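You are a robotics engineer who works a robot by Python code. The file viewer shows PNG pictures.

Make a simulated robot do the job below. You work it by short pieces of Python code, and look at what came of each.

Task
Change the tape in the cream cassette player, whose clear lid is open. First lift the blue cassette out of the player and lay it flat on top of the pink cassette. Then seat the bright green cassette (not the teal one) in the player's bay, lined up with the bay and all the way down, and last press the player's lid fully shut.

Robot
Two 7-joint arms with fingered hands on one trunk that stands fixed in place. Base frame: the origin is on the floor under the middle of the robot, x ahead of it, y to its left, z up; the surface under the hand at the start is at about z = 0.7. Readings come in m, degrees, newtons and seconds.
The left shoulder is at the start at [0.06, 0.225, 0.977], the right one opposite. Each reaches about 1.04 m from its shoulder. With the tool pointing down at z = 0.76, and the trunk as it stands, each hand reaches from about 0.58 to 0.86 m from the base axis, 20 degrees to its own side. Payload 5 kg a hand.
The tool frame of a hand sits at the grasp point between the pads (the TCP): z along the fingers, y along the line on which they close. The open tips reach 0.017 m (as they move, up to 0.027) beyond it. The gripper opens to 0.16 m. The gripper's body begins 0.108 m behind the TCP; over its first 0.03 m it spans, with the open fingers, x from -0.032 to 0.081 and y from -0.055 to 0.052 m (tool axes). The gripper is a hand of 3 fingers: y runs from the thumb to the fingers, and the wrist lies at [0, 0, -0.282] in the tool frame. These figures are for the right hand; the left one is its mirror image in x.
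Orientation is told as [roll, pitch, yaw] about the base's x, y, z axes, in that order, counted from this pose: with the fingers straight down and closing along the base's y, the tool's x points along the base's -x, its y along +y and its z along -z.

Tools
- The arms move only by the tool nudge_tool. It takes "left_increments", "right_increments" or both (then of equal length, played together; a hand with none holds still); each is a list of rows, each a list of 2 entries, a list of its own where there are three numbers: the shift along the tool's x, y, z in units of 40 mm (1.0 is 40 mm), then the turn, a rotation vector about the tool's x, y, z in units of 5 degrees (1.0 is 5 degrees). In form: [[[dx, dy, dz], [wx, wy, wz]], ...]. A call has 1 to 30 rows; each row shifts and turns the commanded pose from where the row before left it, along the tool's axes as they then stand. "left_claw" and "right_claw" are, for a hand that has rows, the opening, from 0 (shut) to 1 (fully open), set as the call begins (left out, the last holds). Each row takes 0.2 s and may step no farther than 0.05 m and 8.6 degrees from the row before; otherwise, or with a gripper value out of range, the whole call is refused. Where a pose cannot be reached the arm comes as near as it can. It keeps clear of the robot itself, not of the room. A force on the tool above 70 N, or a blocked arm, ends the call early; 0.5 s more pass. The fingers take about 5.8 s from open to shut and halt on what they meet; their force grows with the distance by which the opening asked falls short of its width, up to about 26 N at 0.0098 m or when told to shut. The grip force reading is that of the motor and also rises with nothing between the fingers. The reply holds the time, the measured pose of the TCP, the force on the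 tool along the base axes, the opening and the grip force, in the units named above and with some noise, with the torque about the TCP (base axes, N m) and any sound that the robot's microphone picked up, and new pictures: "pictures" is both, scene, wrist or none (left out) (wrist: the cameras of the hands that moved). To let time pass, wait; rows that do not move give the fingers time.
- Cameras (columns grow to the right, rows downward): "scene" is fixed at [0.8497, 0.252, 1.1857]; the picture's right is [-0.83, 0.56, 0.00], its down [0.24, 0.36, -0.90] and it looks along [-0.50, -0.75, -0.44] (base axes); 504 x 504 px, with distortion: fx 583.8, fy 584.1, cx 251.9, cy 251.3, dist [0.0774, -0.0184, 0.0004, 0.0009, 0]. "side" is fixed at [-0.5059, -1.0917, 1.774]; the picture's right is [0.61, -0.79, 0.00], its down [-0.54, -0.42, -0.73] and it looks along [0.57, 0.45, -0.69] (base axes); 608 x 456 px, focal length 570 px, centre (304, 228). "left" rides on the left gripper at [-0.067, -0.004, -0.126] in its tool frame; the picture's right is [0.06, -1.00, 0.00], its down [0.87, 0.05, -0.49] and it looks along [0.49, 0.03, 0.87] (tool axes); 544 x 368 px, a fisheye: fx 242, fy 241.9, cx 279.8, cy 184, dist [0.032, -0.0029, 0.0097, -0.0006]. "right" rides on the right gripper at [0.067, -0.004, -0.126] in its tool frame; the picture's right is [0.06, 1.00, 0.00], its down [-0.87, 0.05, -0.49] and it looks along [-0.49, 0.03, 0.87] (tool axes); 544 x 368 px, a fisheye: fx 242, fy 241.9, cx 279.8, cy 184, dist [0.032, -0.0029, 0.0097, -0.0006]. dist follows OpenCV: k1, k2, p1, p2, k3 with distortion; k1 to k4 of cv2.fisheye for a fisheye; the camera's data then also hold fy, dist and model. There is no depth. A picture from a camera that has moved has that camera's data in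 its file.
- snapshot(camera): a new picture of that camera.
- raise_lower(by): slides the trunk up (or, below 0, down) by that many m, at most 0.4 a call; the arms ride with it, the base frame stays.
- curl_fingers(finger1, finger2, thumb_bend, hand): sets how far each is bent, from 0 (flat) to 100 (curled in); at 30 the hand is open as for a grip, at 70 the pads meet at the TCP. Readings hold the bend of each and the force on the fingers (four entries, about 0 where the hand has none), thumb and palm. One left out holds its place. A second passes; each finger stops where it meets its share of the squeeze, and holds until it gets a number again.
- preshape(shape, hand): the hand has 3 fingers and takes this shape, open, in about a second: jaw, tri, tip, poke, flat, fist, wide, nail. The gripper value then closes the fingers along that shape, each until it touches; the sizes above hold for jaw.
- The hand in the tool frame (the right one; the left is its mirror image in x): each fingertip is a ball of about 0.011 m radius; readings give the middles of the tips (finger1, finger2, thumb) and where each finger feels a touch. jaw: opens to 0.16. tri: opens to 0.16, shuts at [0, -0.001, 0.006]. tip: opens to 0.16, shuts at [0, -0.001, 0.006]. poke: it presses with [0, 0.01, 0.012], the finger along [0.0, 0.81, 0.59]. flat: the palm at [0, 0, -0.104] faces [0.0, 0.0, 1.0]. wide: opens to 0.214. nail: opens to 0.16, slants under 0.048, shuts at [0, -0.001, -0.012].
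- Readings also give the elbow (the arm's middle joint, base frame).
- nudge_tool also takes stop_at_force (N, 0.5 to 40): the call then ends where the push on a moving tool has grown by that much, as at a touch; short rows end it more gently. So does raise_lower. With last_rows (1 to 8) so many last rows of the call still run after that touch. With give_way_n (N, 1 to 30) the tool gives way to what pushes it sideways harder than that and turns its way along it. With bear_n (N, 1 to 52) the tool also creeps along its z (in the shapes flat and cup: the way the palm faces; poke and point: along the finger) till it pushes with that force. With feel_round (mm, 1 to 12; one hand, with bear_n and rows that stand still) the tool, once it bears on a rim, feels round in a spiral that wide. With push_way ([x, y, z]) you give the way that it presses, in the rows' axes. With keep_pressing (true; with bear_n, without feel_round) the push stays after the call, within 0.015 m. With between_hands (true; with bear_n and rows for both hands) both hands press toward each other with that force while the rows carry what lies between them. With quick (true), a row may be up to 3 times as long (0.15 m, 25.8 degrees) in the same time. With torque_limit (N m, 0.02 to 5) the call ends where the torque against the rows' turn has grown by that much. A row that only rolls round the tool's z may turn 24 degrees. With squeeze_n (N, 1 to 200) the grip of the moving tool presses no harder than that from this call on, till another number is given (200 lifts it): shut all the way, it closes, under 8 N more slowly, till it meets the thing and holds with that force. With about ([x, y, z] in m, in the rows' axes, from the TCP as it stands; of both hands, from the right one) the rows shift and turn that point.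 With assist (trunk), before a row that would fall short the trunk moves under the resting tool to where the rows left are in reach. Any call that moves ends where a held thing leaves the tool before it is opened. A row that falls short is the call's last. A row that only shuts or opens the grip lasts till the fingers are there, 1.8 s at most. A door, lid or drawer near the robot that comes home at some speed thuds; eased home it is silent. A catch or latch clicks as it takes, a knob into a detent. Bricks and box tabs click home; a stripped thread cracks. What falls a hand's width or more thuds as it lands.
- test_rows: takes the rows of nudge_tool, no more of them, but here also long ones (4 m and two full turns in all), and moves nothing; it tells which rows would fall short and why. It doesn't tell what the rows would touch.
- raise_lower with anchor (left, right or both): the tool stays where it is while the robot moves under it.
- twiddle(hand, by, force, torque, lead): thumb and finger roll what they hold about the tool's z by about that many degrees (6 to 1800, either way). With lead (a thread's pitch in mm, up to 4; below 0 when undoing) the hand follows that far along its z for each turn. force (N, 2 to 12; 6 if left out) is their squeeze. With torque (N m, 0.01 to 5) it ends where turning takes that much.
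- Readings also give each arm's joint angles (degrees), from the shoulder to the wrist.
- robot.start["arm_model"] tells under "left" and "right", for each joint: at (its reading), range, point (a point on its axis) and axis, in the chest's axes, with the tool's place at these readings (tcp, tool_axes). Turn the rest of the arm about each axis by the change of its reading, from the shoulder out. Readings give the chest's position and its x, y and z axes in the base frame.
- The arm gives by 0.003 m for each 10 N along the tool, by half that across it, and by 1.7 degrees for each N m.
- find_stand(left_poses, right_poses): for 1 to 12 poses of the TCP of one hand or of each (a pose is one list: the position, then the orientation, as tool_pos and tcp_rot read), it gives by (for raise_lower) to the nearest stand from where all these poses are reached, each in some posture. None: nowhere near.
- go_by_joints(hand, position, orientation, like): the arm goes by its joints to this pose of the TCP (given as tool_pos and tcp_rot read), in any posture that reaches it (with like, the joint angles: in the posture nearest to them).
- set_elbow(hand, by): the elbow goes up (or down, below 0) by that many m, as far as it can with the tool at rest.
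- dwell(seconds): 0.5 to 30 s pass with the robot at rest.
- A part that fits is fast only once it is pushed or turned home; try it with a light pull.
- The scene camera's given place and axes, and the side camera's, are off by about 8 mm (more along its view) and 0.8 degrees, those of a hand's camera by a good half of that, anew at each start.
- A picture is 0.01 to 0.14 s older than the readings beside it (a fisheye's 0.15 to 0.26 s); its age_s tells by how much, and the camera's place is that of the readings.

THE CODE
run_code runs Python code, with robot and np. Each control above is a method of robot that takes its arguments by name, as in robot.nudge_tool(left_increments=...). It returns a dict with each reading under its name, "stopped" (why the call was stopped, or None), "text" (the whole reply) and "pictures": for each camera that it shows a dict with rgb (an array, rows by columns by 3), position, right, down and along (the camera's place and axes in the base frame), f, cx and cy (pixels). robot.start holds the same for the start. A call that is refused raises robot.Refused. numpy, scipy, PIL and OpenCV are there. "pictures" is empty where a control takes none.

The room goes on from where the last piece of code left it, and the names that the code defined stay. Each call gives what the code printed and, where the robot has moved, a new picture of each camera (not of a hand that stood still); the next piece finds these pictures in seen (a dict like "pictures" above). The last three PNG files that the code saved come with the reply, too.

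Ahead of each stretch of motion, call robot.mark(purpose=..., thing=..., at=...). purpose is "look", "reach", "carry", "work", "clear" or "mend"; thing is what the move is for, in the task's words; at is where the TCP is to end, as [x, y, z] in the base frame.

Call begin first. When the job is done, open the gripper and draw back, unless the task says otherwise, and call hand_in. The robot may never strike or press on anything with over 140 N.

Request:
begin()

```text
The code runs in /workdir/runs/start0.
time_s: 0.0
left_tool_pos: [0.5301, -0.0581, 1.0659]
left_tcp_rot: [-0.1, 0.1, 0.0]
left_contact_force: [0.1, -0.3, -0.5]
left_torque: [-0.01, -0.01, 0.01]
left_gripper_width: 0.1599
left_grasp_force: 0.1
left_shape: jaw
left_bend: [30.0, 30.0, 30.0]
left_finger forces: [0.1, 0.0, 0.0, 0.1, 0.1, 0.0]
left_fingertips: [[-0.0153, 0.0911, 0.0057], [0.0155, 0.0907, 0.0057], [0.0002, -0.0928, 0.0057]]
left_joint angles: [-45.8, 32.7, -10.3, 73.6, -42.6, 103.5, 96.0]
left_elbow: [0.239, 0.1697, 1.3343]
right_tool_pos: [0.2907, -0.4489, 1.06]
right_tcp_rot: [0.1, 0.1, -0.1]
right_contact_force: [-0.8, -0.3, 0.7]
right_torque: [-0.04, -0.03, 0.02]
right_gripper_width: 0.1599
right_grasp_force: 0.0
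right_shape: jaw
right_bend: [30.0, 30.0, 30.0]
right_finger forces: [0.1, 0.1, 0.0, 0.0, 0.1, 0.1]
right_fingertips: [[0.015, 0.0896, 0.0069], [-0.0146, 0.0899, 0.0075], [0.0006, -0.0917, 0.0048]]
right_joint angles: [29.7, -23.3, 7.4, 114.0, -45.7, 97.2, -140.9]
right_elbow: [-0.0433, -0.2959, 1.36]
trunk travel left (down, up): [-0.365, 0.225]
chest position: [0.0066, -0.0095, 0.9798]
chest axes: [[1.0, 0.0001, -0.0068], [0.0, 1.0, 0.0099], [0.0068, -0.0099, 0.9999]]
at 0 s; pictures: scene, right, left, side
```

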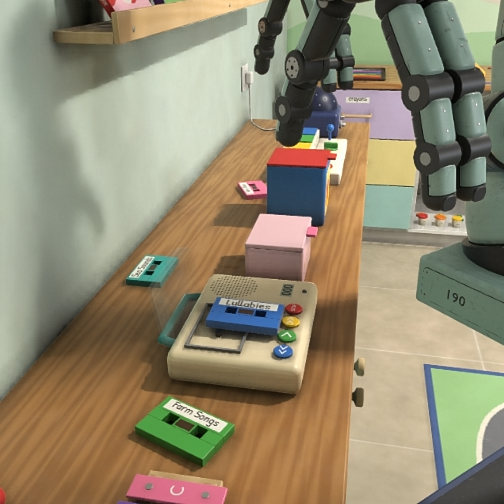

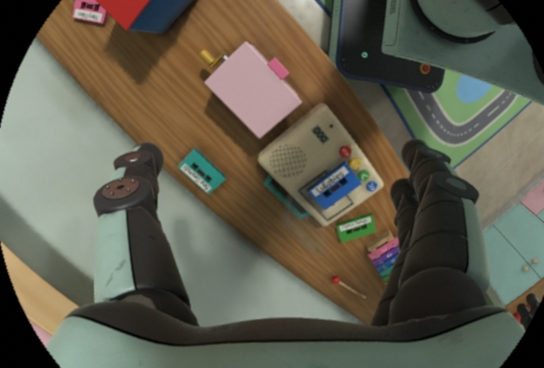

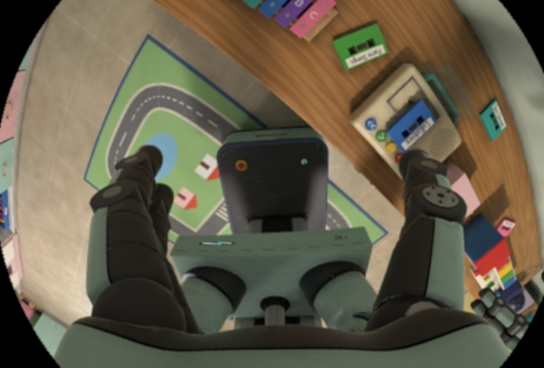

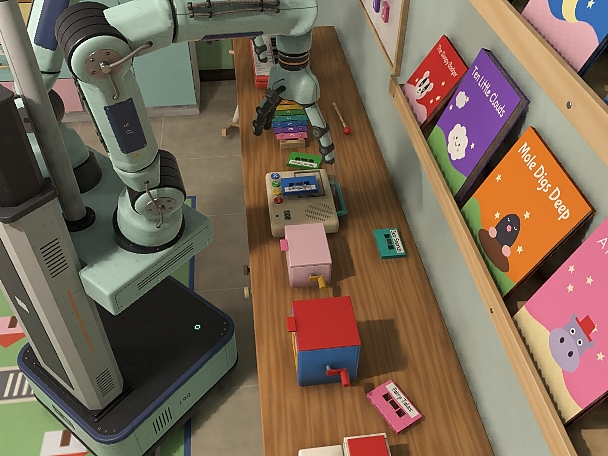

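```python
import cv2, json
from PIL import Image
print(robot.start.keys())
for k,v in robot.start['pictures'].items():
    print(k,{a:(b if a!='rgb' else b.shape) for a,b in v.items()})
print(robot.start['arm_model'])
def crop(pic,box,s,name):
    im=pic['rgb'] if isinstance(pic,dict) else pic
    x0,y0,x1,y1=box
    c=cv2.resize(im[y0:y1,x0:x1],None,fx=s,fy=s,interpolation=cv2.INTER_CUBIC)
    Image.fromarray(c).save(name)
P0=robot.start['pictures']
crop(P0['scene'],(110,230,350,480),4,'a.png')
crop(P0['side'],(240,130,420,280),6,'b.png')
crop(P0['right'],(230,80,430,290),5,'c.png')
```

```text
dict_keys(['stopped', 'text', 'time_s', 'left_tool_pos', 'left_tcp_rot', 'left_contact_force', 'left_torque', 'left_gripper_width', 'left_grasp_force', 'left_shape', 'left_bend', 'left_finger forces', 'left_fingertips', 'left_joint angles', 'left_elbow', 'right_tool_pos', 'right_tcp_rot', 'right_contact_force', 'right_torque', 'right_gripper_width', 'right_grasp_force', 'right_shape', 'right_bend', 'right_finger forces', 'right_fingertips', 'right_joint angles', 'right_elbow', 'trunk travel left (down, up)', 'chest position', 'chest axes', 'pictures', 'arm_model'])
scene {'position': array([0.8497, 0.252 , 1.1857]), 'right': array([-0.8305,  0.5571,  0.    ]), 'down': array([ 0.2424,  0.3614, -0.9003]), 'along': array([-0.5015, -0.7477, -0.4352]), 'f': 583.8, 'cx': 251.9, 'cy': 251.3, 'fy': 584.1, 'dist': array([ 0.0774, -0.0184,  0.0004,  0.0009,  0.    ]), 'model': 'radial', 'age_s': 0.111, 'rgb': (504, 504, 3)}
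right {'position': array([ 0.2229, -0.4529,  1.1858]), 'right': array([-6.220e-02,  9.981e-01,  2.000e-04]), 'down': array([0.8699, 0.0541, 0.4903]), 'along': array([ 0.4893,  0.0307, -0.8715]), 'f': 242.0, 'cx': 279.8, 'cy': 184.0, 'fy': 241.9, 'dist': array([ 0.032 , -0.0029,  0.0097, -0.0006]), 'model': 'fisheye', 'age_s': 0.223, 'rgb': (368, 544, 3)}
left {'position': array([ 0.596 , -0.0631,  1.1929]), 'right': array([-0.0602, -0.9982,  0.0021]), 'down': array([-0.868 ,  0.0533,  0.4936]), 'along': array([-0.4928,  0.028 , -0.8697]), 'f': 242.0, 'cx': 279.8, 'cy': 184.0, 'fy': 241.9, 'dist': array([ 0.032 , -0.0029,  0.0097, -0.0006]), 'model': 'fisheye', 'age_s': 0.238, 'rgb': (368, 544, 3)}
side {'position': array([-0.5059, -1.0917,  1.774 ]), 'right': array([ 0.6126, -0.7904,  0.    ]), 'down': array([-0.5423, -0.4203, -0.7275]), 'along': array([ 0.575 ,  0.4457, -0.6861]), 'f': 570.0, 'cx': 304.0, 'cy': 228.0, 'age_s': 0.104, 'rgb': (456, 608, 3)}
{'left': {'at': [-45.82, 32.71, -10.27, 73.63, -42.59, 103.54, 95.97], 'range': [[-129.0, 129.0], [-84.0, 118.0], [-147.0, 147.0], [2.0, 147.0], [-164.0, 164.0], [-164.0, 164.0], [-172.0, 172.0]], 'point': [[0.0545, 0.1743, -0.1646], [0.0534, 0.2345, -0.0048], [0.0981, 0.2265, 0.1069], [0.2297, 0.1834, 0.3546], [0.3243, 0.1177, 0.3868], [0.5124, -0.0312, 0.374], [0.5132, -0.0327, 0.304]], 'axis': [[-0.0063, 0.3522, 0.9359], [0.7188, 0.6522, -0.2406], [-0.3704, 0.0664, -0.9265], [0.6024, 0.7765, -0.1851], [-0.7828, 0.62, 0.0532], [0.0839, 0.8712, 0.4837], [-0.0114, 0.0202, 0.9997]], 'slides': [False, False, False, False, False, False, False], 'tcp': [0.5156, -0.0369, 0.0924], 'tool_axes': [[-1.0, -0.0007, -0.0114], [-0.0005, 0.9998, -0.0202], [0.0114, -0.0202, -0.9997]]}, 'right': {'at': [29.74, -23.29, 7.42, 113.98, -45.66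, 97.19, -140.91], 'range': [[-129.0, 129.0], [-84.0, 118.0], [-147.0, 147.0], [2.0, 147.0], [-164.0, 164.0], [-164.0, 164.0], [-172.0, 172.0]], 'point': [[0.0545, -0.1582, -0.1613], [0.0534, -0.2151, -0.0003], [0.0113, -0.2298, 0.1116], [-0.0539, -0.2815, 0.383], [0.0514, -0.3339, 0.4046], [0.2729, -0.4211, 0.3715], [0.2737, -0.4224, 0.3015]], 'axis': [[0.0064, 0.3336, -0.9427], [0.494, 0.8186, 0.293], [-0.3497, -0.1215, 0.929], [0.387, 0.8843, 0.2613], [0.9217, -0.3626, -0.138], [0.6784, 0.5361, -0.5025], [0.0122, -0.0195, -0.9998]], 'slides': [False, False, False, False, False, False, False], 'tcp': [0.2763, -0.4266, 0.0898], 'tool_axes': [[-0.9999, 0.0, -0.0122], [0.0003, 0.9998, -0.0196], [0.0122, -0.0195, -0.9998]]}}
at 0 s; pictures: a.png, b.png, c.png
```

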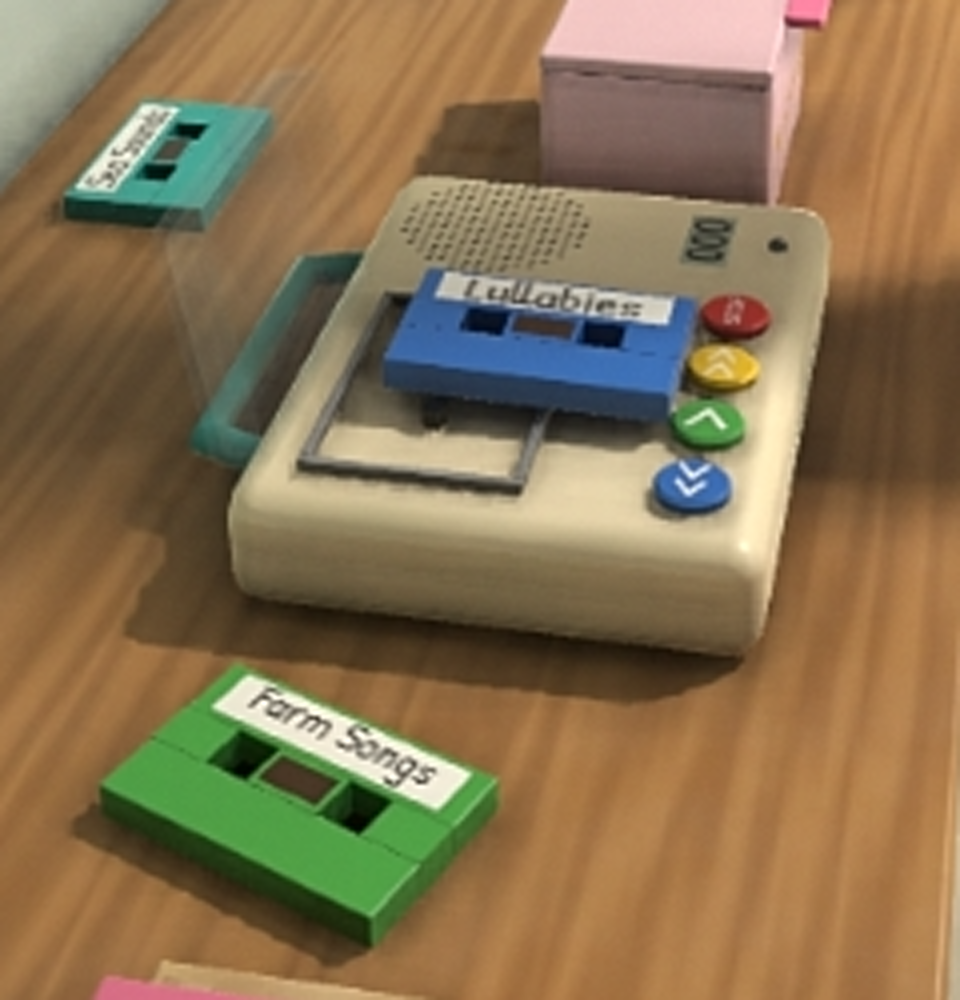

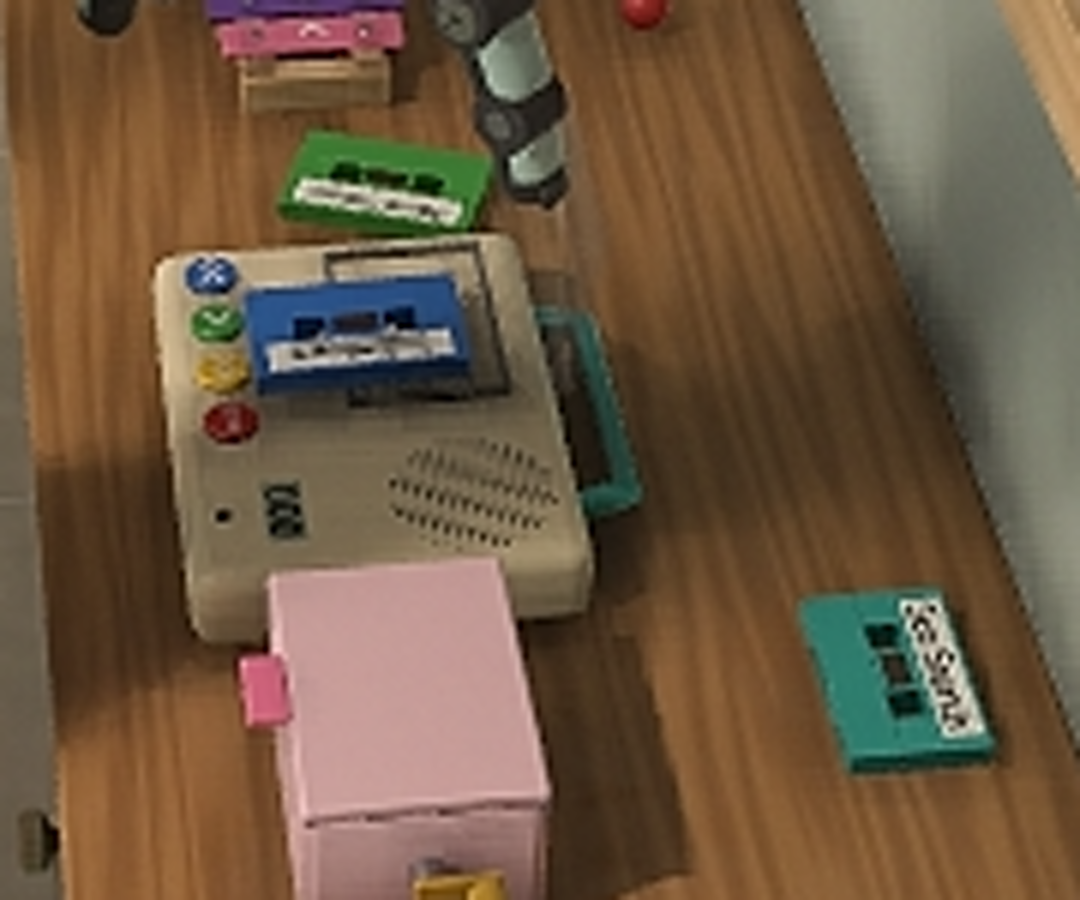

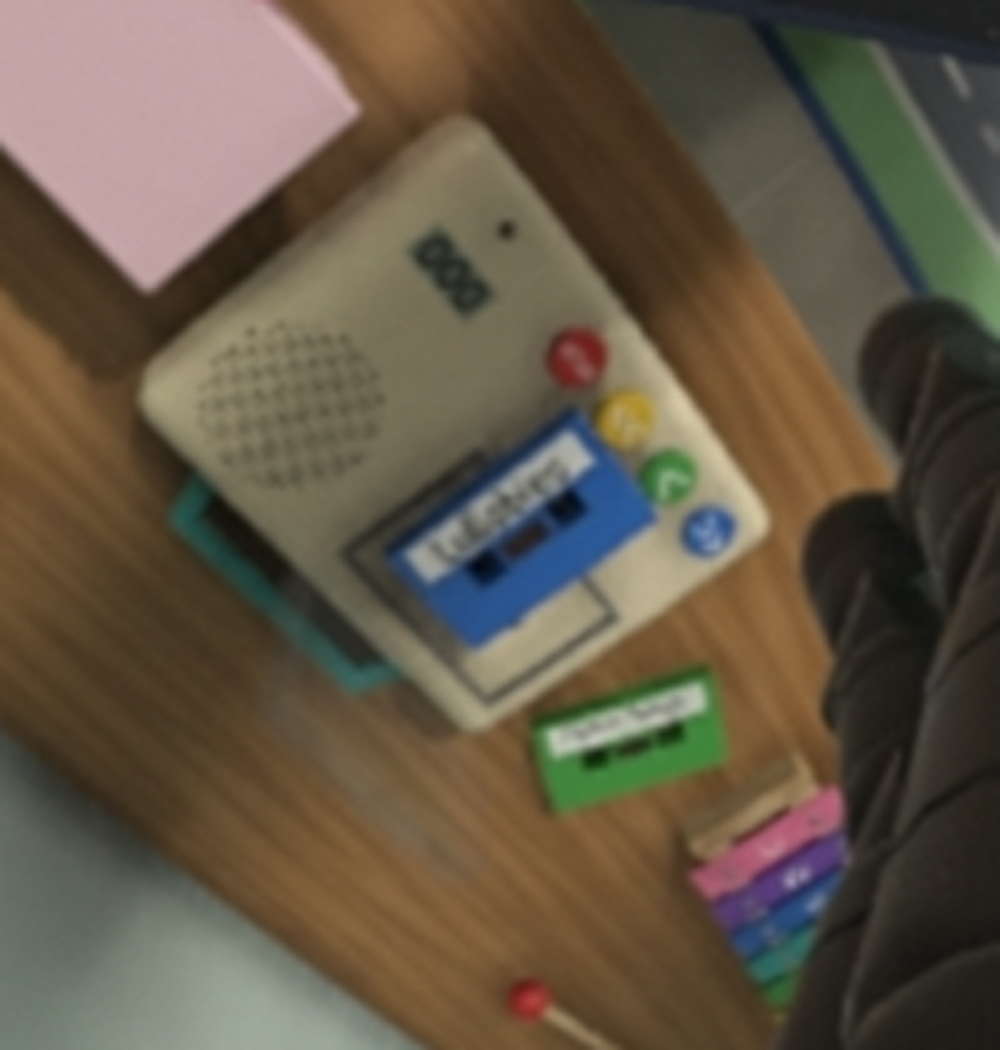

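```python
def avg(cam,n=8):
    ps=[]
    for i in range(n):
        r=robot.snapshot(camera=cam)
        ps.append(r['pictures'][cam])
    p=dict(ps[-1])
    p['rgb']=np.clip(np.mean([q['rgb'].astype(float) for q in ps],0)+0.5,0,255).astype(np.uint8)
    for k in ['position','right','down','along']:
        p[k]=np.mean([q[k] for q in ps],0)
    return p
A0={c:avg(c) for c in ['scene','side','left','right']}
print(robot.snapshot(camera='scene')['text'])
crop(A0['scene'],(140,240,330,400),6,'a.png')
crop(A0['left'],(320,10,520,190),6,'b.png')
crop(A0['side'],(270,280,470,456),5,'c.png')
```

```text
taken
at 0 s; pictures: a.png, b.png, c.png
```

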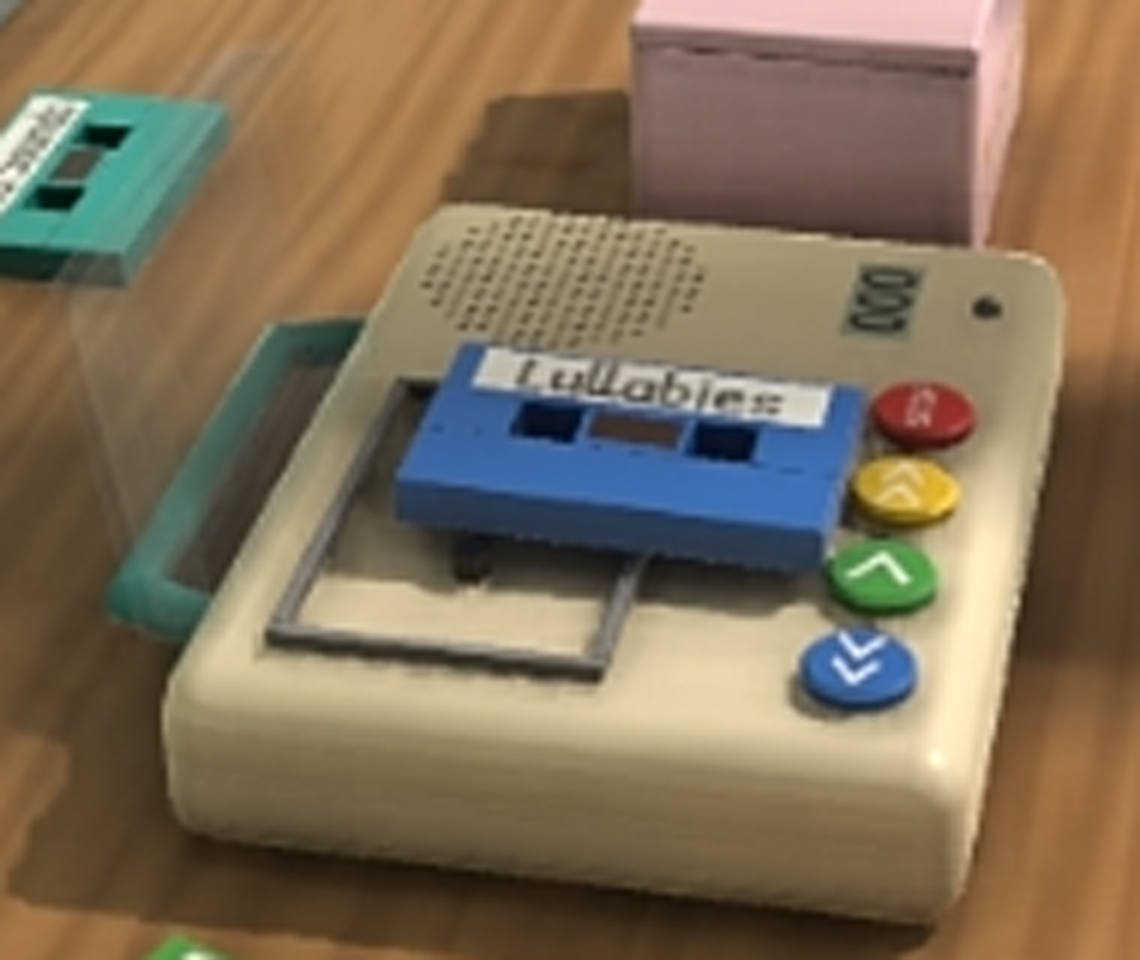

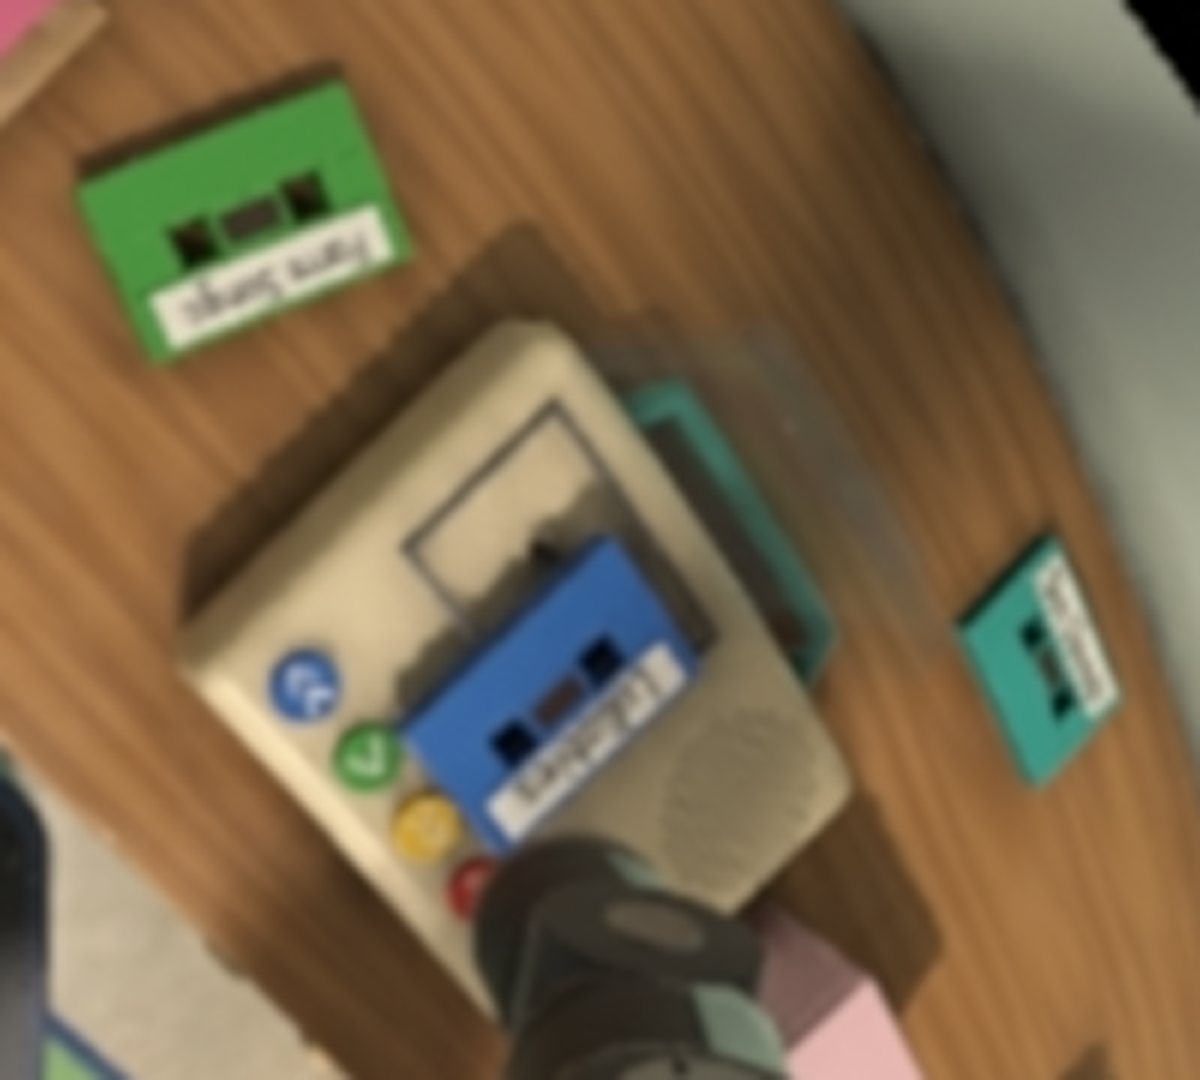

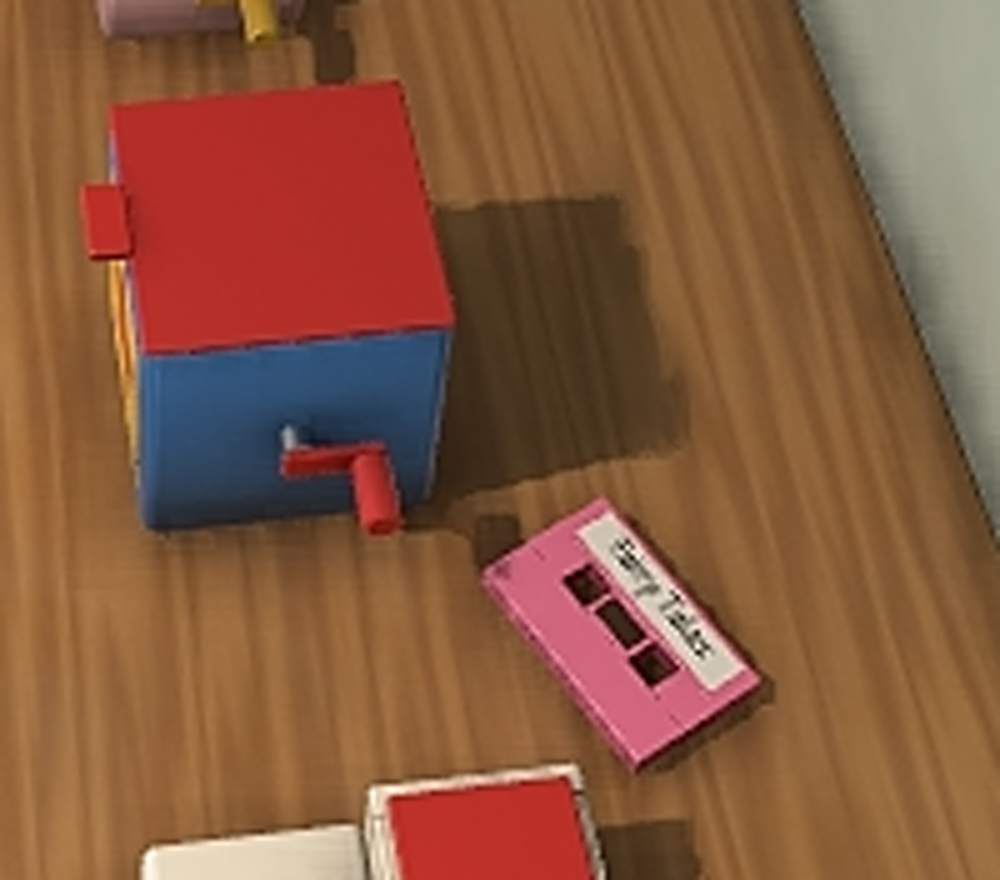

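```python
crop(A0['side'],(255,140,375,250),9,'a.png')
crop(A0['right'],(50,0,250,210),5,'b.png')
crop(A0['scene'],(220,130,360,290),7,'c.png')
```

```text
at 0 s; pictures: a.png, b.png, c.png
```

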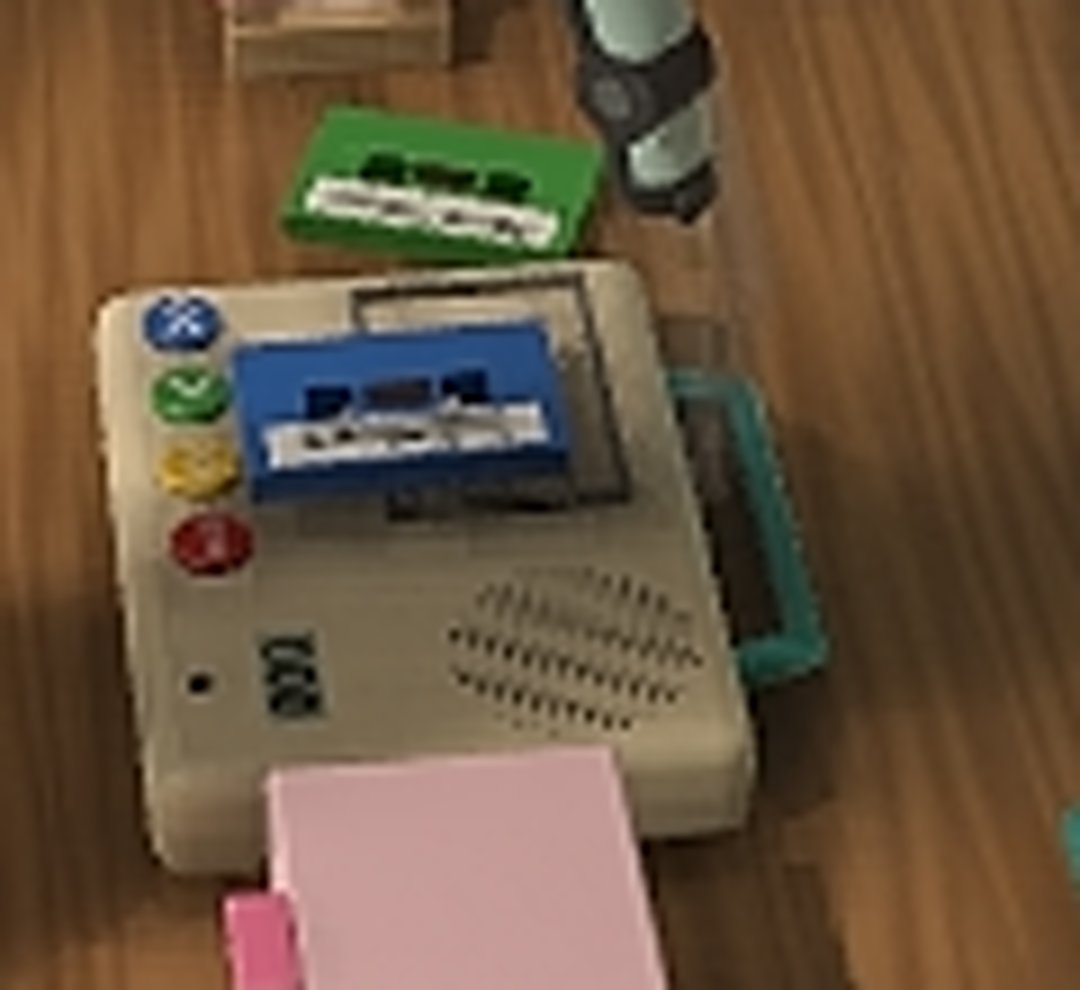

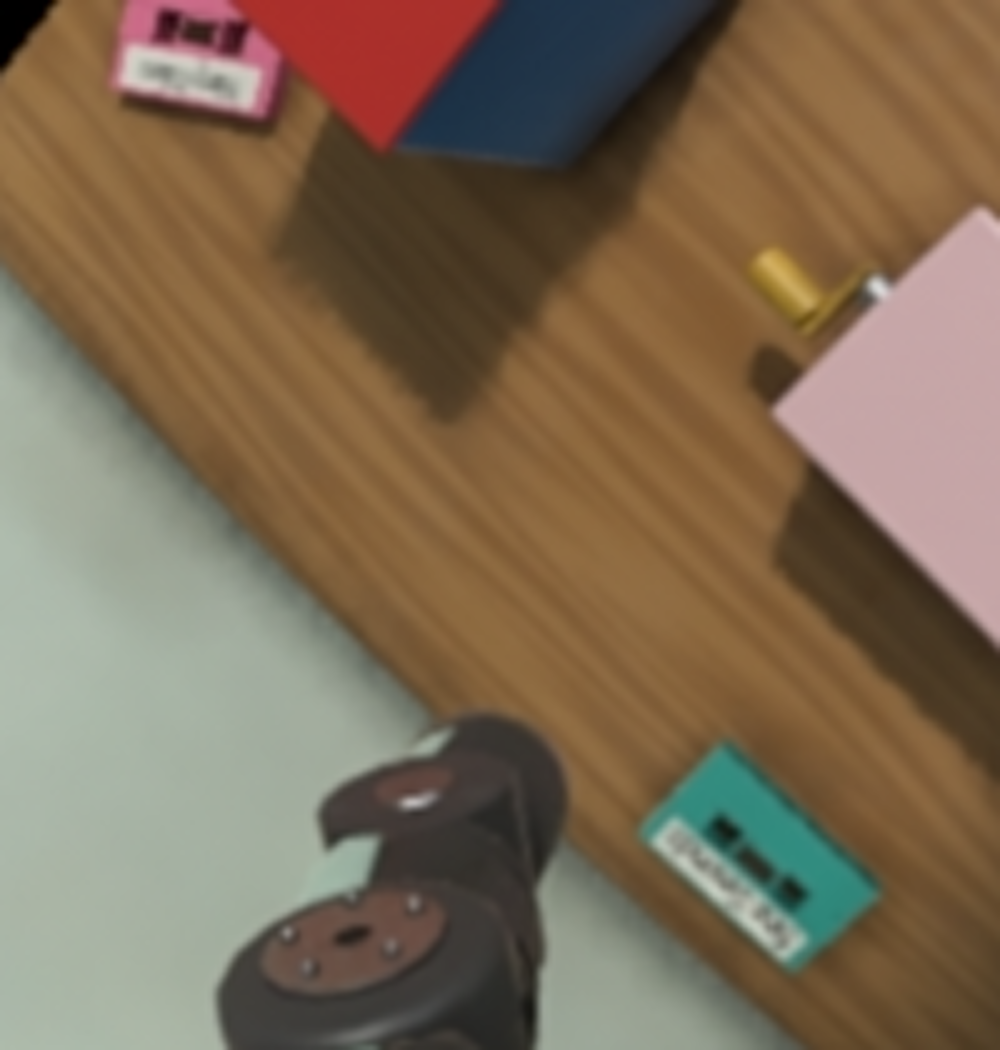

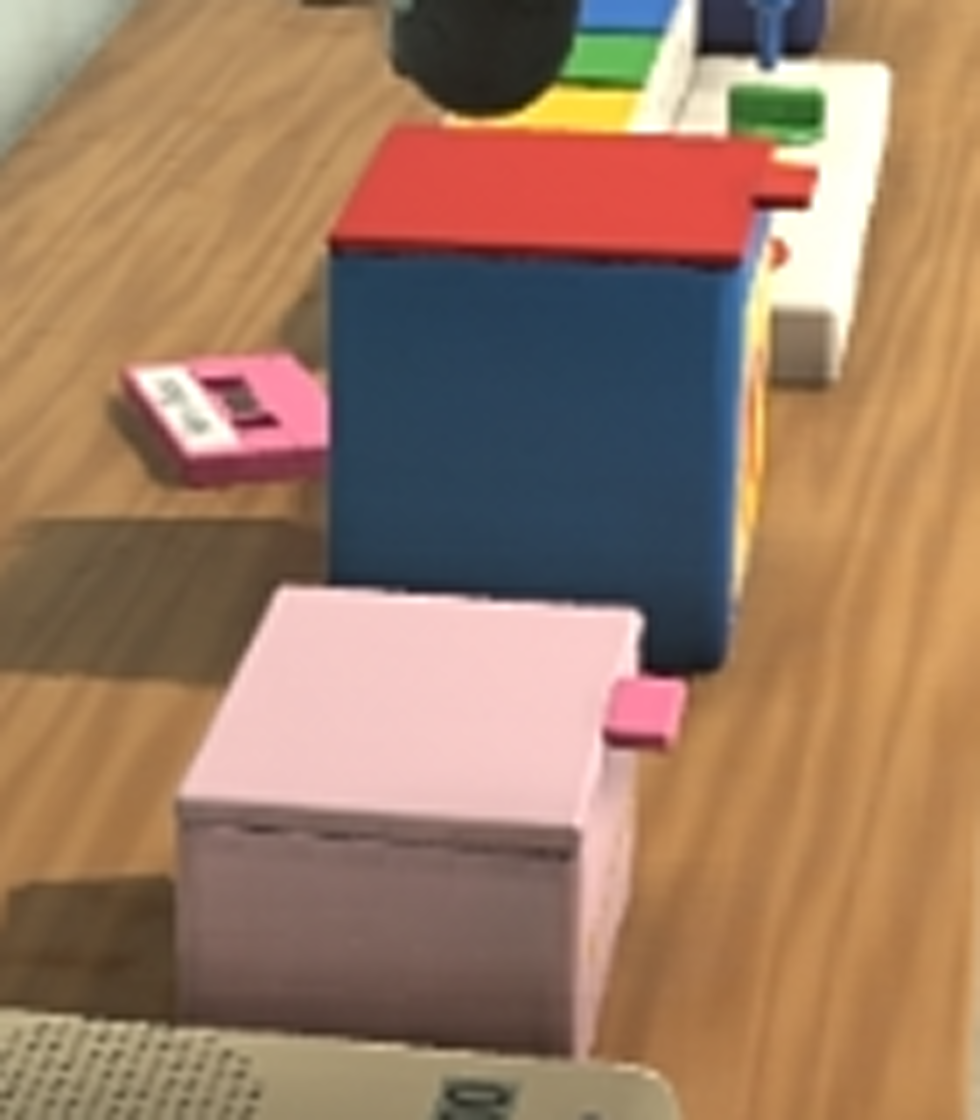

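```python
crop(A0['right'],(280,130,400,260),9,'d.png')
crop(A0['left'],(430,150,544,330),6,'e.png')
crop(A0['side'],(0,0,608,456),2,'f.png')
```

```text
at 0 s; pictures: d.png, e.png, f.png
```

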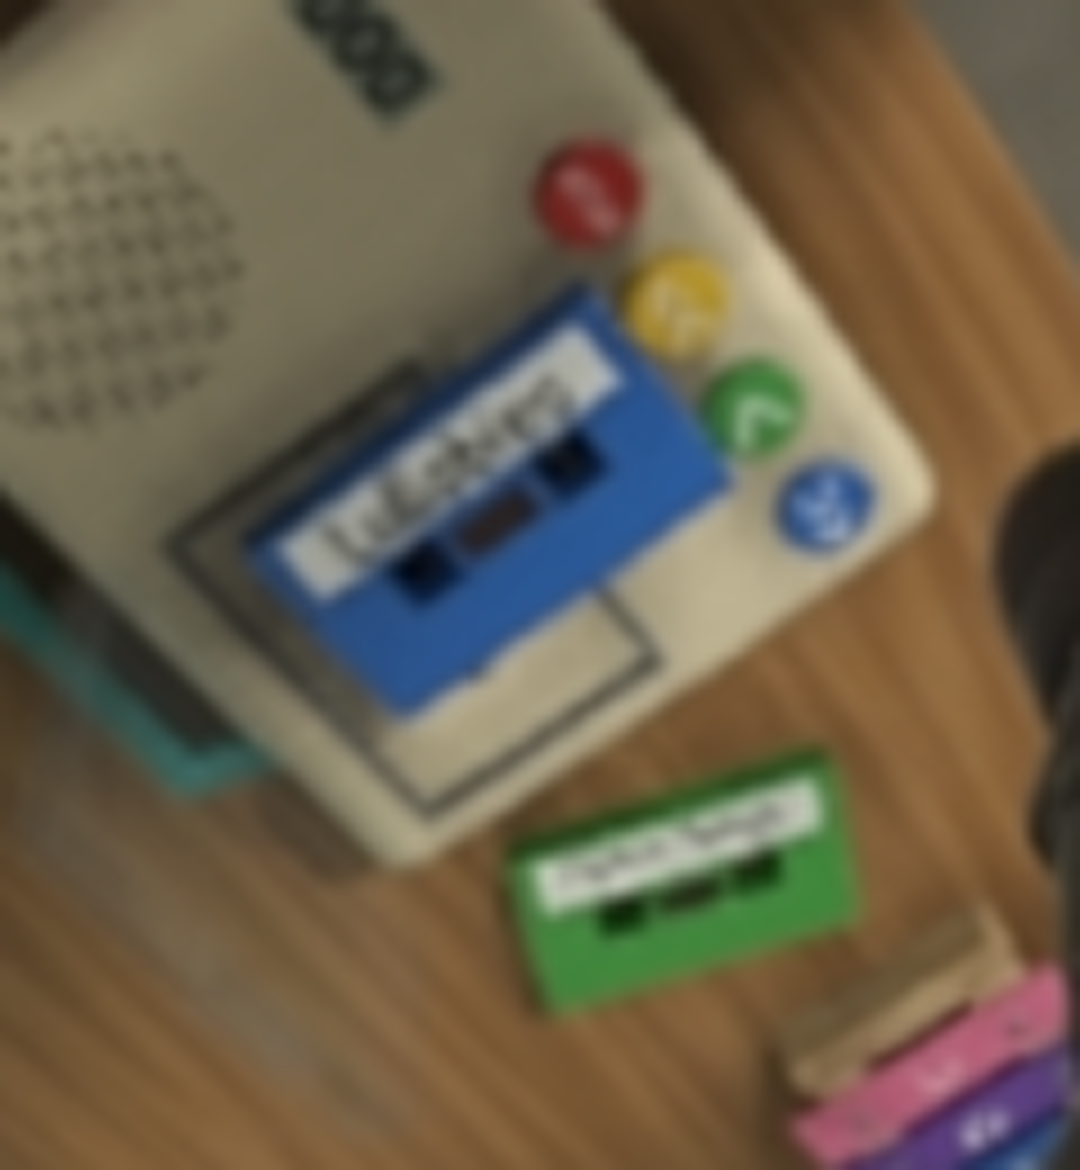

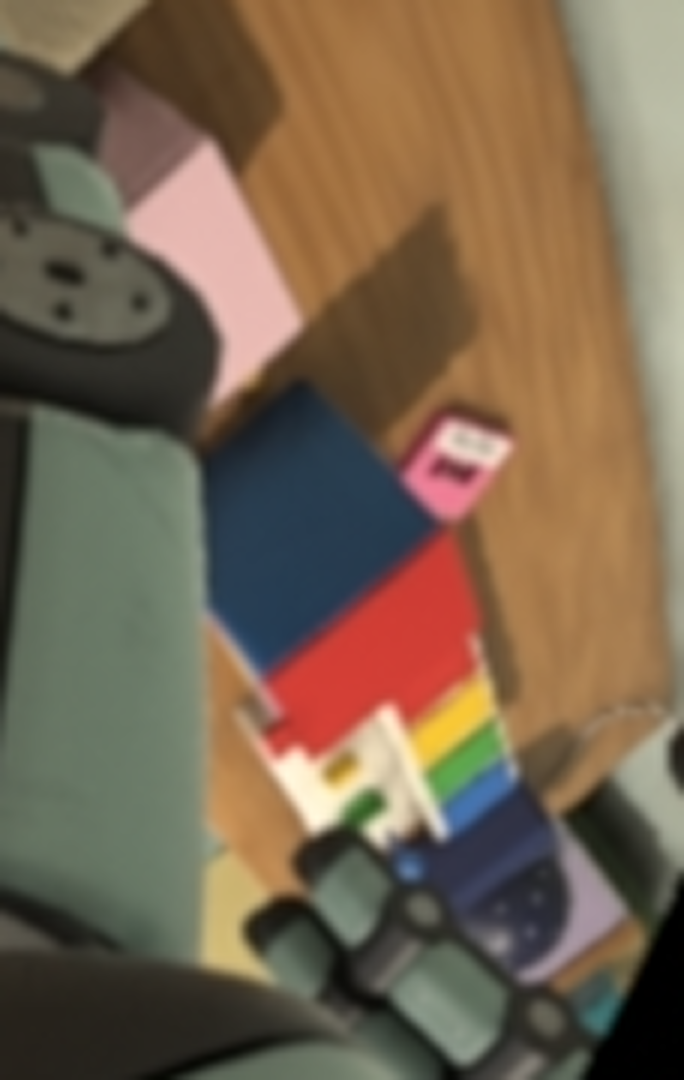

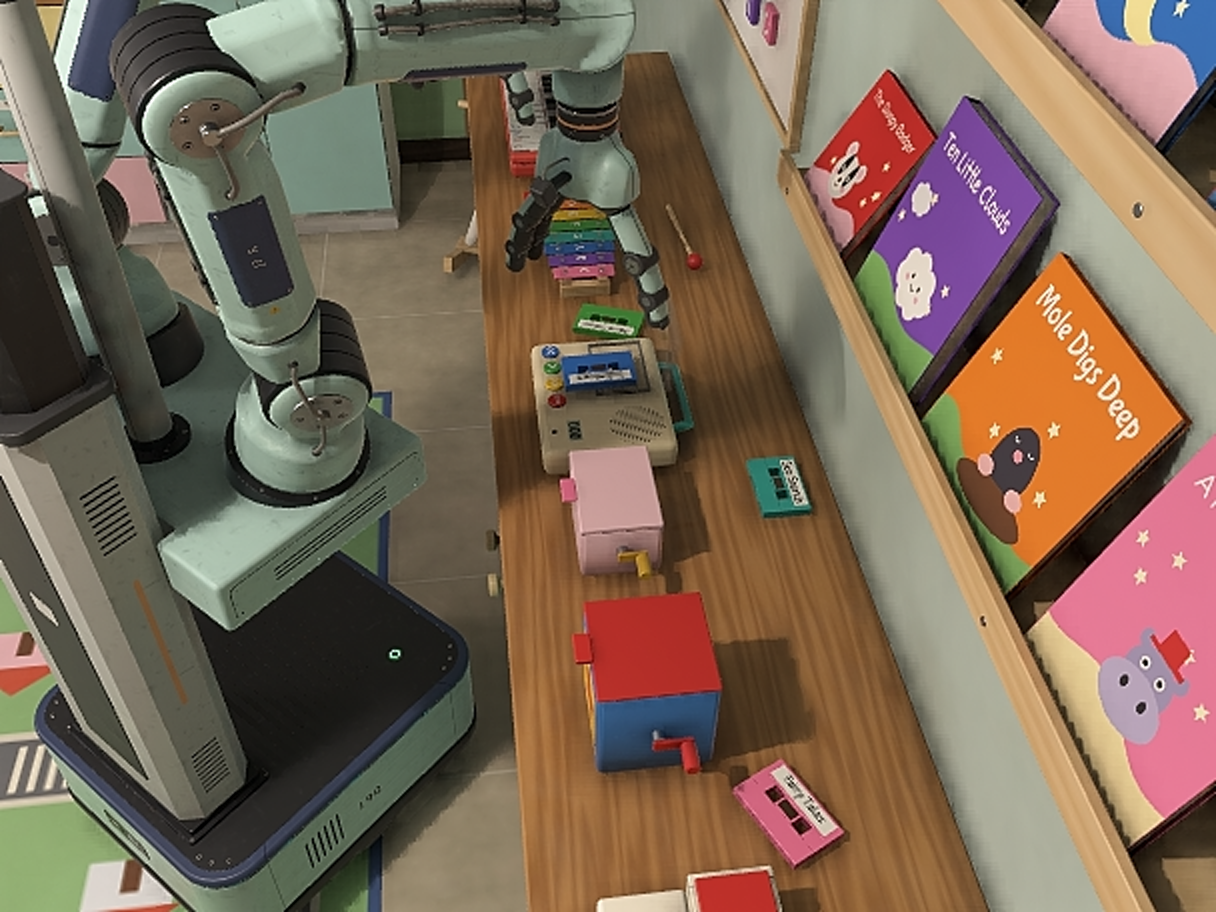

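```python
from scipy.spatial.transform import Rotation as Rot
from scipy.optimize import least_squares
np.set_printoptions(precision=4,suppress=True,linewidth=160)
def camR(p):
    R=np.array([p['right'],p['down'],p['along']]).T
    u,s,vt=np.linalg.svd(R); return u@vt
def camcorr(p,d):
    R=camR(p)
    if d is None: return R,np.array(p['position'])
    return R@Rot.from_rotvec(d[3:6]).as_matrix(), np.array(p['position'])+R@d[:3]
def proj(p,X,d=None):
    R,t=camcorr(p,d)
    X=np.atleast_2d(X); c=(X-t)@R
    fx=p['f']; fy=p.get('fy',fx)
    m=p.get('model')
    if m=='fisheye':
        r=np.hypot(c[:,0],c[:,1]); th=np.arctan2(r,c[:,2]); k=p['dist']
        td=th*(1+k[0]*th**2+k[1]*th**4+k[2]*th**6+k[3]*th**8)
        x=c[:,0]/np.maximum(r,1e-9)*td; y=c[:,1]/np.maximum(r,1e-9)*td
    else:
        x=c[:,0]/c[:,2]; y=c[:,1]/c[:,2]
        if m=='radial':
            k1,k2,p1,p2,k3=p['dist']; r2=x*x+y*y; g=1+k1*r2+k2*r2**2+k3*r2**3
            x,y=x*g+2*p1*x*y+p2*(r2+2*x*x), y*g+p1*(r2+2*y*y)+2*p2*x*y
    return np.stack([fx*x+p['cx'],fy*y+p['cy']],1)
def ray(p,uv,d=None):
    R,t=camcorr(p,d)
    K=np.array([[p['f'],0,p['cx']],[0,p.get('fy',p['f']),p['cy']],[0,0,1.]])
    pt=np.array(uv,float).reshape(-1,1,2); m=p.get('model')
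    if m=='fisheye': n=cv2.fisheye.undistortPoints(pt,K,np.array(p['dist']))
    elif m=='radial': n=cv2.undistortPoints(pt,K,np.array(p['dist']))
    else: n=cv2.undistortPoints(pt,K,None)
    n=n.reshape(-1,2); v=np.c_[n,np.ones(len(n))]@R.T
    return t,v/np.linalg.norm(v,axis=1)[:,None]
def onz(p,uv,z,d=None):
    t,v=ray(p,uv,d); return np.squeeze(t+v*((z-t[2])/v[:,2])[:,None])
def uc(o,s,u,v): return (o[0]+(u+.5)/s-.5,o[1]+(v+.5)/s-.5)
OBS=[]
PICS={'scene0':A0['scene'],'side0':A0['side'],'left0':A0['left'],'right0':A0['right']}
CAM={'scene0':'scene','side0':'side','left0':'left','right0':'right'}
def add(pic,o,s,**pts):
    for k,(u,v) in pts.items(): OBS.append((pic,k,uc(o,s,u,v)))
add('scene0',(140,240),6,bLL=(463,343),bLR=(865,388),bBR=(825,532),bBL=(397,477),red=(924,410),yel=(906,487),grn=(883,572),blu=(859,665),mic=(987,308),HL=(277,632),FL=(598,667),HR=(402,385))
add('left0',(320,10),6,bLL=(703,667),bLR=(503,857),bBR=(395,723),bBL=(612,537),yel=(427,827),grn=(367,757),blu=(304,686),HL=(555,403),FL=(407,548),HR=(712,635),gLL=(412,257),gLR=(160,368),gBR=(77,188),gBL=(342,80),tLL=(1053,540),tLR=(1123,700),tBR=(1037,787),tBL=(958,632))
add('right0',(280,130),9,bLL=(250,558),bLR=(592,303),bBR=(735,482),bBL=(402,720),red=(589,194),yel=(678,305),grn=(754,408),blu=(825,506),HL=(428,810),FL=(656,659),HR=(175,547),FR=(415,368),gBL=(552,1018),gBR=(862,918),gLL=(507,862),gLR=(830,760))
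add('side0',(255,140),9,bBL=(545,320),bBR=(235,347),bLR=(252,478),bLL=(568,447),red=(211,541),yel=(198,465),grn=(190,392),blu=(181,320),mic=(200,683),HL=(579,278),FL=(357,296),HR=(627,498),FR=(392,514),gBR=(330,105),gBL=(607,148),gLR=(283,215))
add('right0',(230,80),5,mic=(507,230),PA=(360,110),PB=(148,293))
add('scene0',(110,230),4,gLL=(238,665),gLR=(498,778),gBR=(372,918),gBL=(102,787),tLL=(65,197),tLR=(142,100),tBR=(272,110),tBL=(205,208))
add('right0',(50,0),5,tLL=(793,972),tLR=(640,832),tBR=(720,745),tBL=(878,893),pLL=(268,118),pLR=(110,88),JB=(385,152),PC=(772,410),PD=(980,207))
add('side0',(240,130),6,tLL=(940,588),tLR=(997,752),tBR=(848,760),tBL=(800,597),PA=(271,575),PB=(497,560),PC=(549,797),PD=(304,815))
add('side0',(270,280),5,pLL=(603,499),pLR=(762,680),pBR=(637,768),pBL=(482,577),JA=(111,106),JB=(399,81),JC=(454,322),JD=(143,353))
add('scene0',(220,130),7,pLL=(190,458),pLR=(122,366),pBR=(290,353),JA=(742,255),JB=(332,238),JC=(392,127),JD=(775,142),PA=(580,828),PB=(178,798),PC=(282,587),PD=(642,610))
add('left0',(430,150),6,pLR=(517,437),pLL=(448,412),JB=(452,530),JA=(266,680),PB=(210,142),PC=(303,325))
cams=['scene','side','left','right']
def tri(obs,D=None):
    A=np.zeros((3,3));b=np.zeros(3)
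    for pic,uv in obs:
        t,v=ray(PICS[pic],uv,None if D is None else D[CAM[pic]]); v=v[0]; M=np.eye(3)-np.outer(v,v); A+=M;b+=M@t
    return np.linalg.solve(A,b)
def bundle(extra=None,verbose=True):
    names=sorted({k for _,k,_ in OBS if sum(1 for o in OBS if o[1]==k)>1})
    X0=np.array([tri([(p,uv) for p,k,uv in OBS if k==n]) for n in names])
    def un(x): return {c:x[6*i:6*i+6] for i,c in enumerate(cams)}, dict(zip(names,x[24:].reshape(-1,3)))
    grp={}
    for p,k,uv in OBS:
        if k in names: grp.setdefault(p,[]).append((k,uv))
    def res(x):
        D,X=un(x); r=[]
        for p,l in grp.items():
            r+=list(((proj(PICS[p],np.array([X[k] for k,_ in l]),D[CAM[p]])-np.array([uv for _,uv in l]))/0.5).ravel())
        for c in cams:
            s=1 if c in('scene','side') else .55
            r+=list(D[c][:3]/(np.array([.005,.005,.008])*s))+list(D[c][3:]/(np.radians(.5)*s))
        for g in [['gLL','gLR','gBL','gBR','tLL','tLR','tBL','tBR','pLL','pLR','pBR'],['HL','FL','HR','FR'],['red','yel','grn','blu'],['JA','JB','JC','JD'],['PA','PB','PC','PD']]:
            z=np.array([X[k][2] for k in g]); r+=list((z-z.mean())/.0005)
        if extra: r+=list(extra(D,X))
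        return np.array(r)
    s=least_squares(res,np.r_[np.zeros(24),X0.ravel()],loss='soft_l1')
    D,X=un(s.x)
    if verbose:
        print('cost',s.cost,len(s.fun))
        for c in cams: print(c,D[c][:3]*1000,np.degrees(D[c][3:]))
        for n in names: print(n,X[n],[ (p,np.round(proj(PICS[p],X[n],D[CAM[p]])[0]-uv,1).tolist()) for p,k,uv in OBS if k==n and np.abs(proj(PICS[p],X[n],D[CAM[p]])[0]-uv).max()>0.8])
    return D,X
D,X=bundle()
for c in 'bgt':
    print(c,[np.linalg.norm(X[c+a]-X[c+b]).round(4) for a,b in [('LL','LR'),('BL','BR'),('LL','BL'),('LR','BR')]])
print([np.linalg.norm(X[a]-X[b]).round(4) for a,b in [('HL','HR'),('FL','FR'),('HL','FL'),('HR','FR')]])
```

```text
cost 30.99180583383402 279
scene [  8.3491   2.9029 -15.3489] [ 0.1416 -0.0696  0.3265]
side [-1.2106  2.0882  4.2875] [-0.4808  0.1663 -0.307 ]
left [ 0.8674  0.6516 -0.2428] [ 0.096  -0.3109  0.088 ]
right [-1.2578  1.6211  0.0943] [ 0.1338  0.0181 -0.0003]
FL [ 0.5125 -0.2694  0.7396] []
FR [ 0.4357 -0.3452  0.7395] []
HL [ 0.5638 -0.3209  0.7395] []
HR [ 0.4871 -0.3969  0.7396] []
JA [ 0.083  -0.6069  0.8268] []
JB [ 0.1687 -0.6937  0.8267] []
JC [ 0.0823 -0.7808  0.8265] []
JD [-0.0049 -0.6934  0.8267] []
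PA [ 0.2935 -0.413   0.7743] []
PB [ 0.3625 -0.4821  0.7742] []
PC [ 0.2643 -0.5801  0.7741] []
PD [ 0.1959 -0.5105  0.7743] []
bBL [ 0.5227 -0.3375  0.7566] []
bBR [ 0.4536 -0.2661  0.7538] [('left0', [0.9, 1.5])]
bLL [ 0.4789 -0.381   0.7568] []
bLR [ 0.4085 -0.3113  0.7548] []
blu [ 0.4659 -0.2354  0.7414] []
gBL [ 0.6677 -0.2566  0.7026] []
gBR [ 0.6272 -0.1661  0.7028] []
gLL [ 0.6096 -0.2829  0.7024] []
gLR [ 0.5688 -0.193   0.7025] []
grn [ 0.4402 -0.2608  0.7415] []
mic [ 0.3405 -0.3478  0.7379] []
pBR [ 0.0297 -0.9138  0.7025] []
pLL [ 0.1242 -0.8397  0.7025] []
pLR [ 0.0918 -0.9342  0.7028] []
red [ 0.3892 -0.312   0.7415] []
tBL [ 0.4864 -0.5618  0.7028] [('left0', [1.2, -0.1])]
tBR [ 0.417  -0.6323  0.7026] []
tLL [ 0.5316 -0.6072  0.7027] []
tLR [ 0.4619 -0.6785  0.7024] []
yel [ 0.4144 -0.2861  0.7416] []
b [np.float64(0.0992), np.float64(0.0994), np.float64(0.0618), np.float64(0.0639)]
g [np.float64(0.0988), np.float64(0.0992), np.float64(0.0638), np.float64(0.0643)]
t [np.float64(0.0998), np.float64(0.099), np.float64(0.0641), np.float64(0.0644)]
[np.float64(0.1079), np.float64(0.108), np.float64(0.0727), np.float64(0.0729)]
at 0 s; pictures: none, as the robot has not moved
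```

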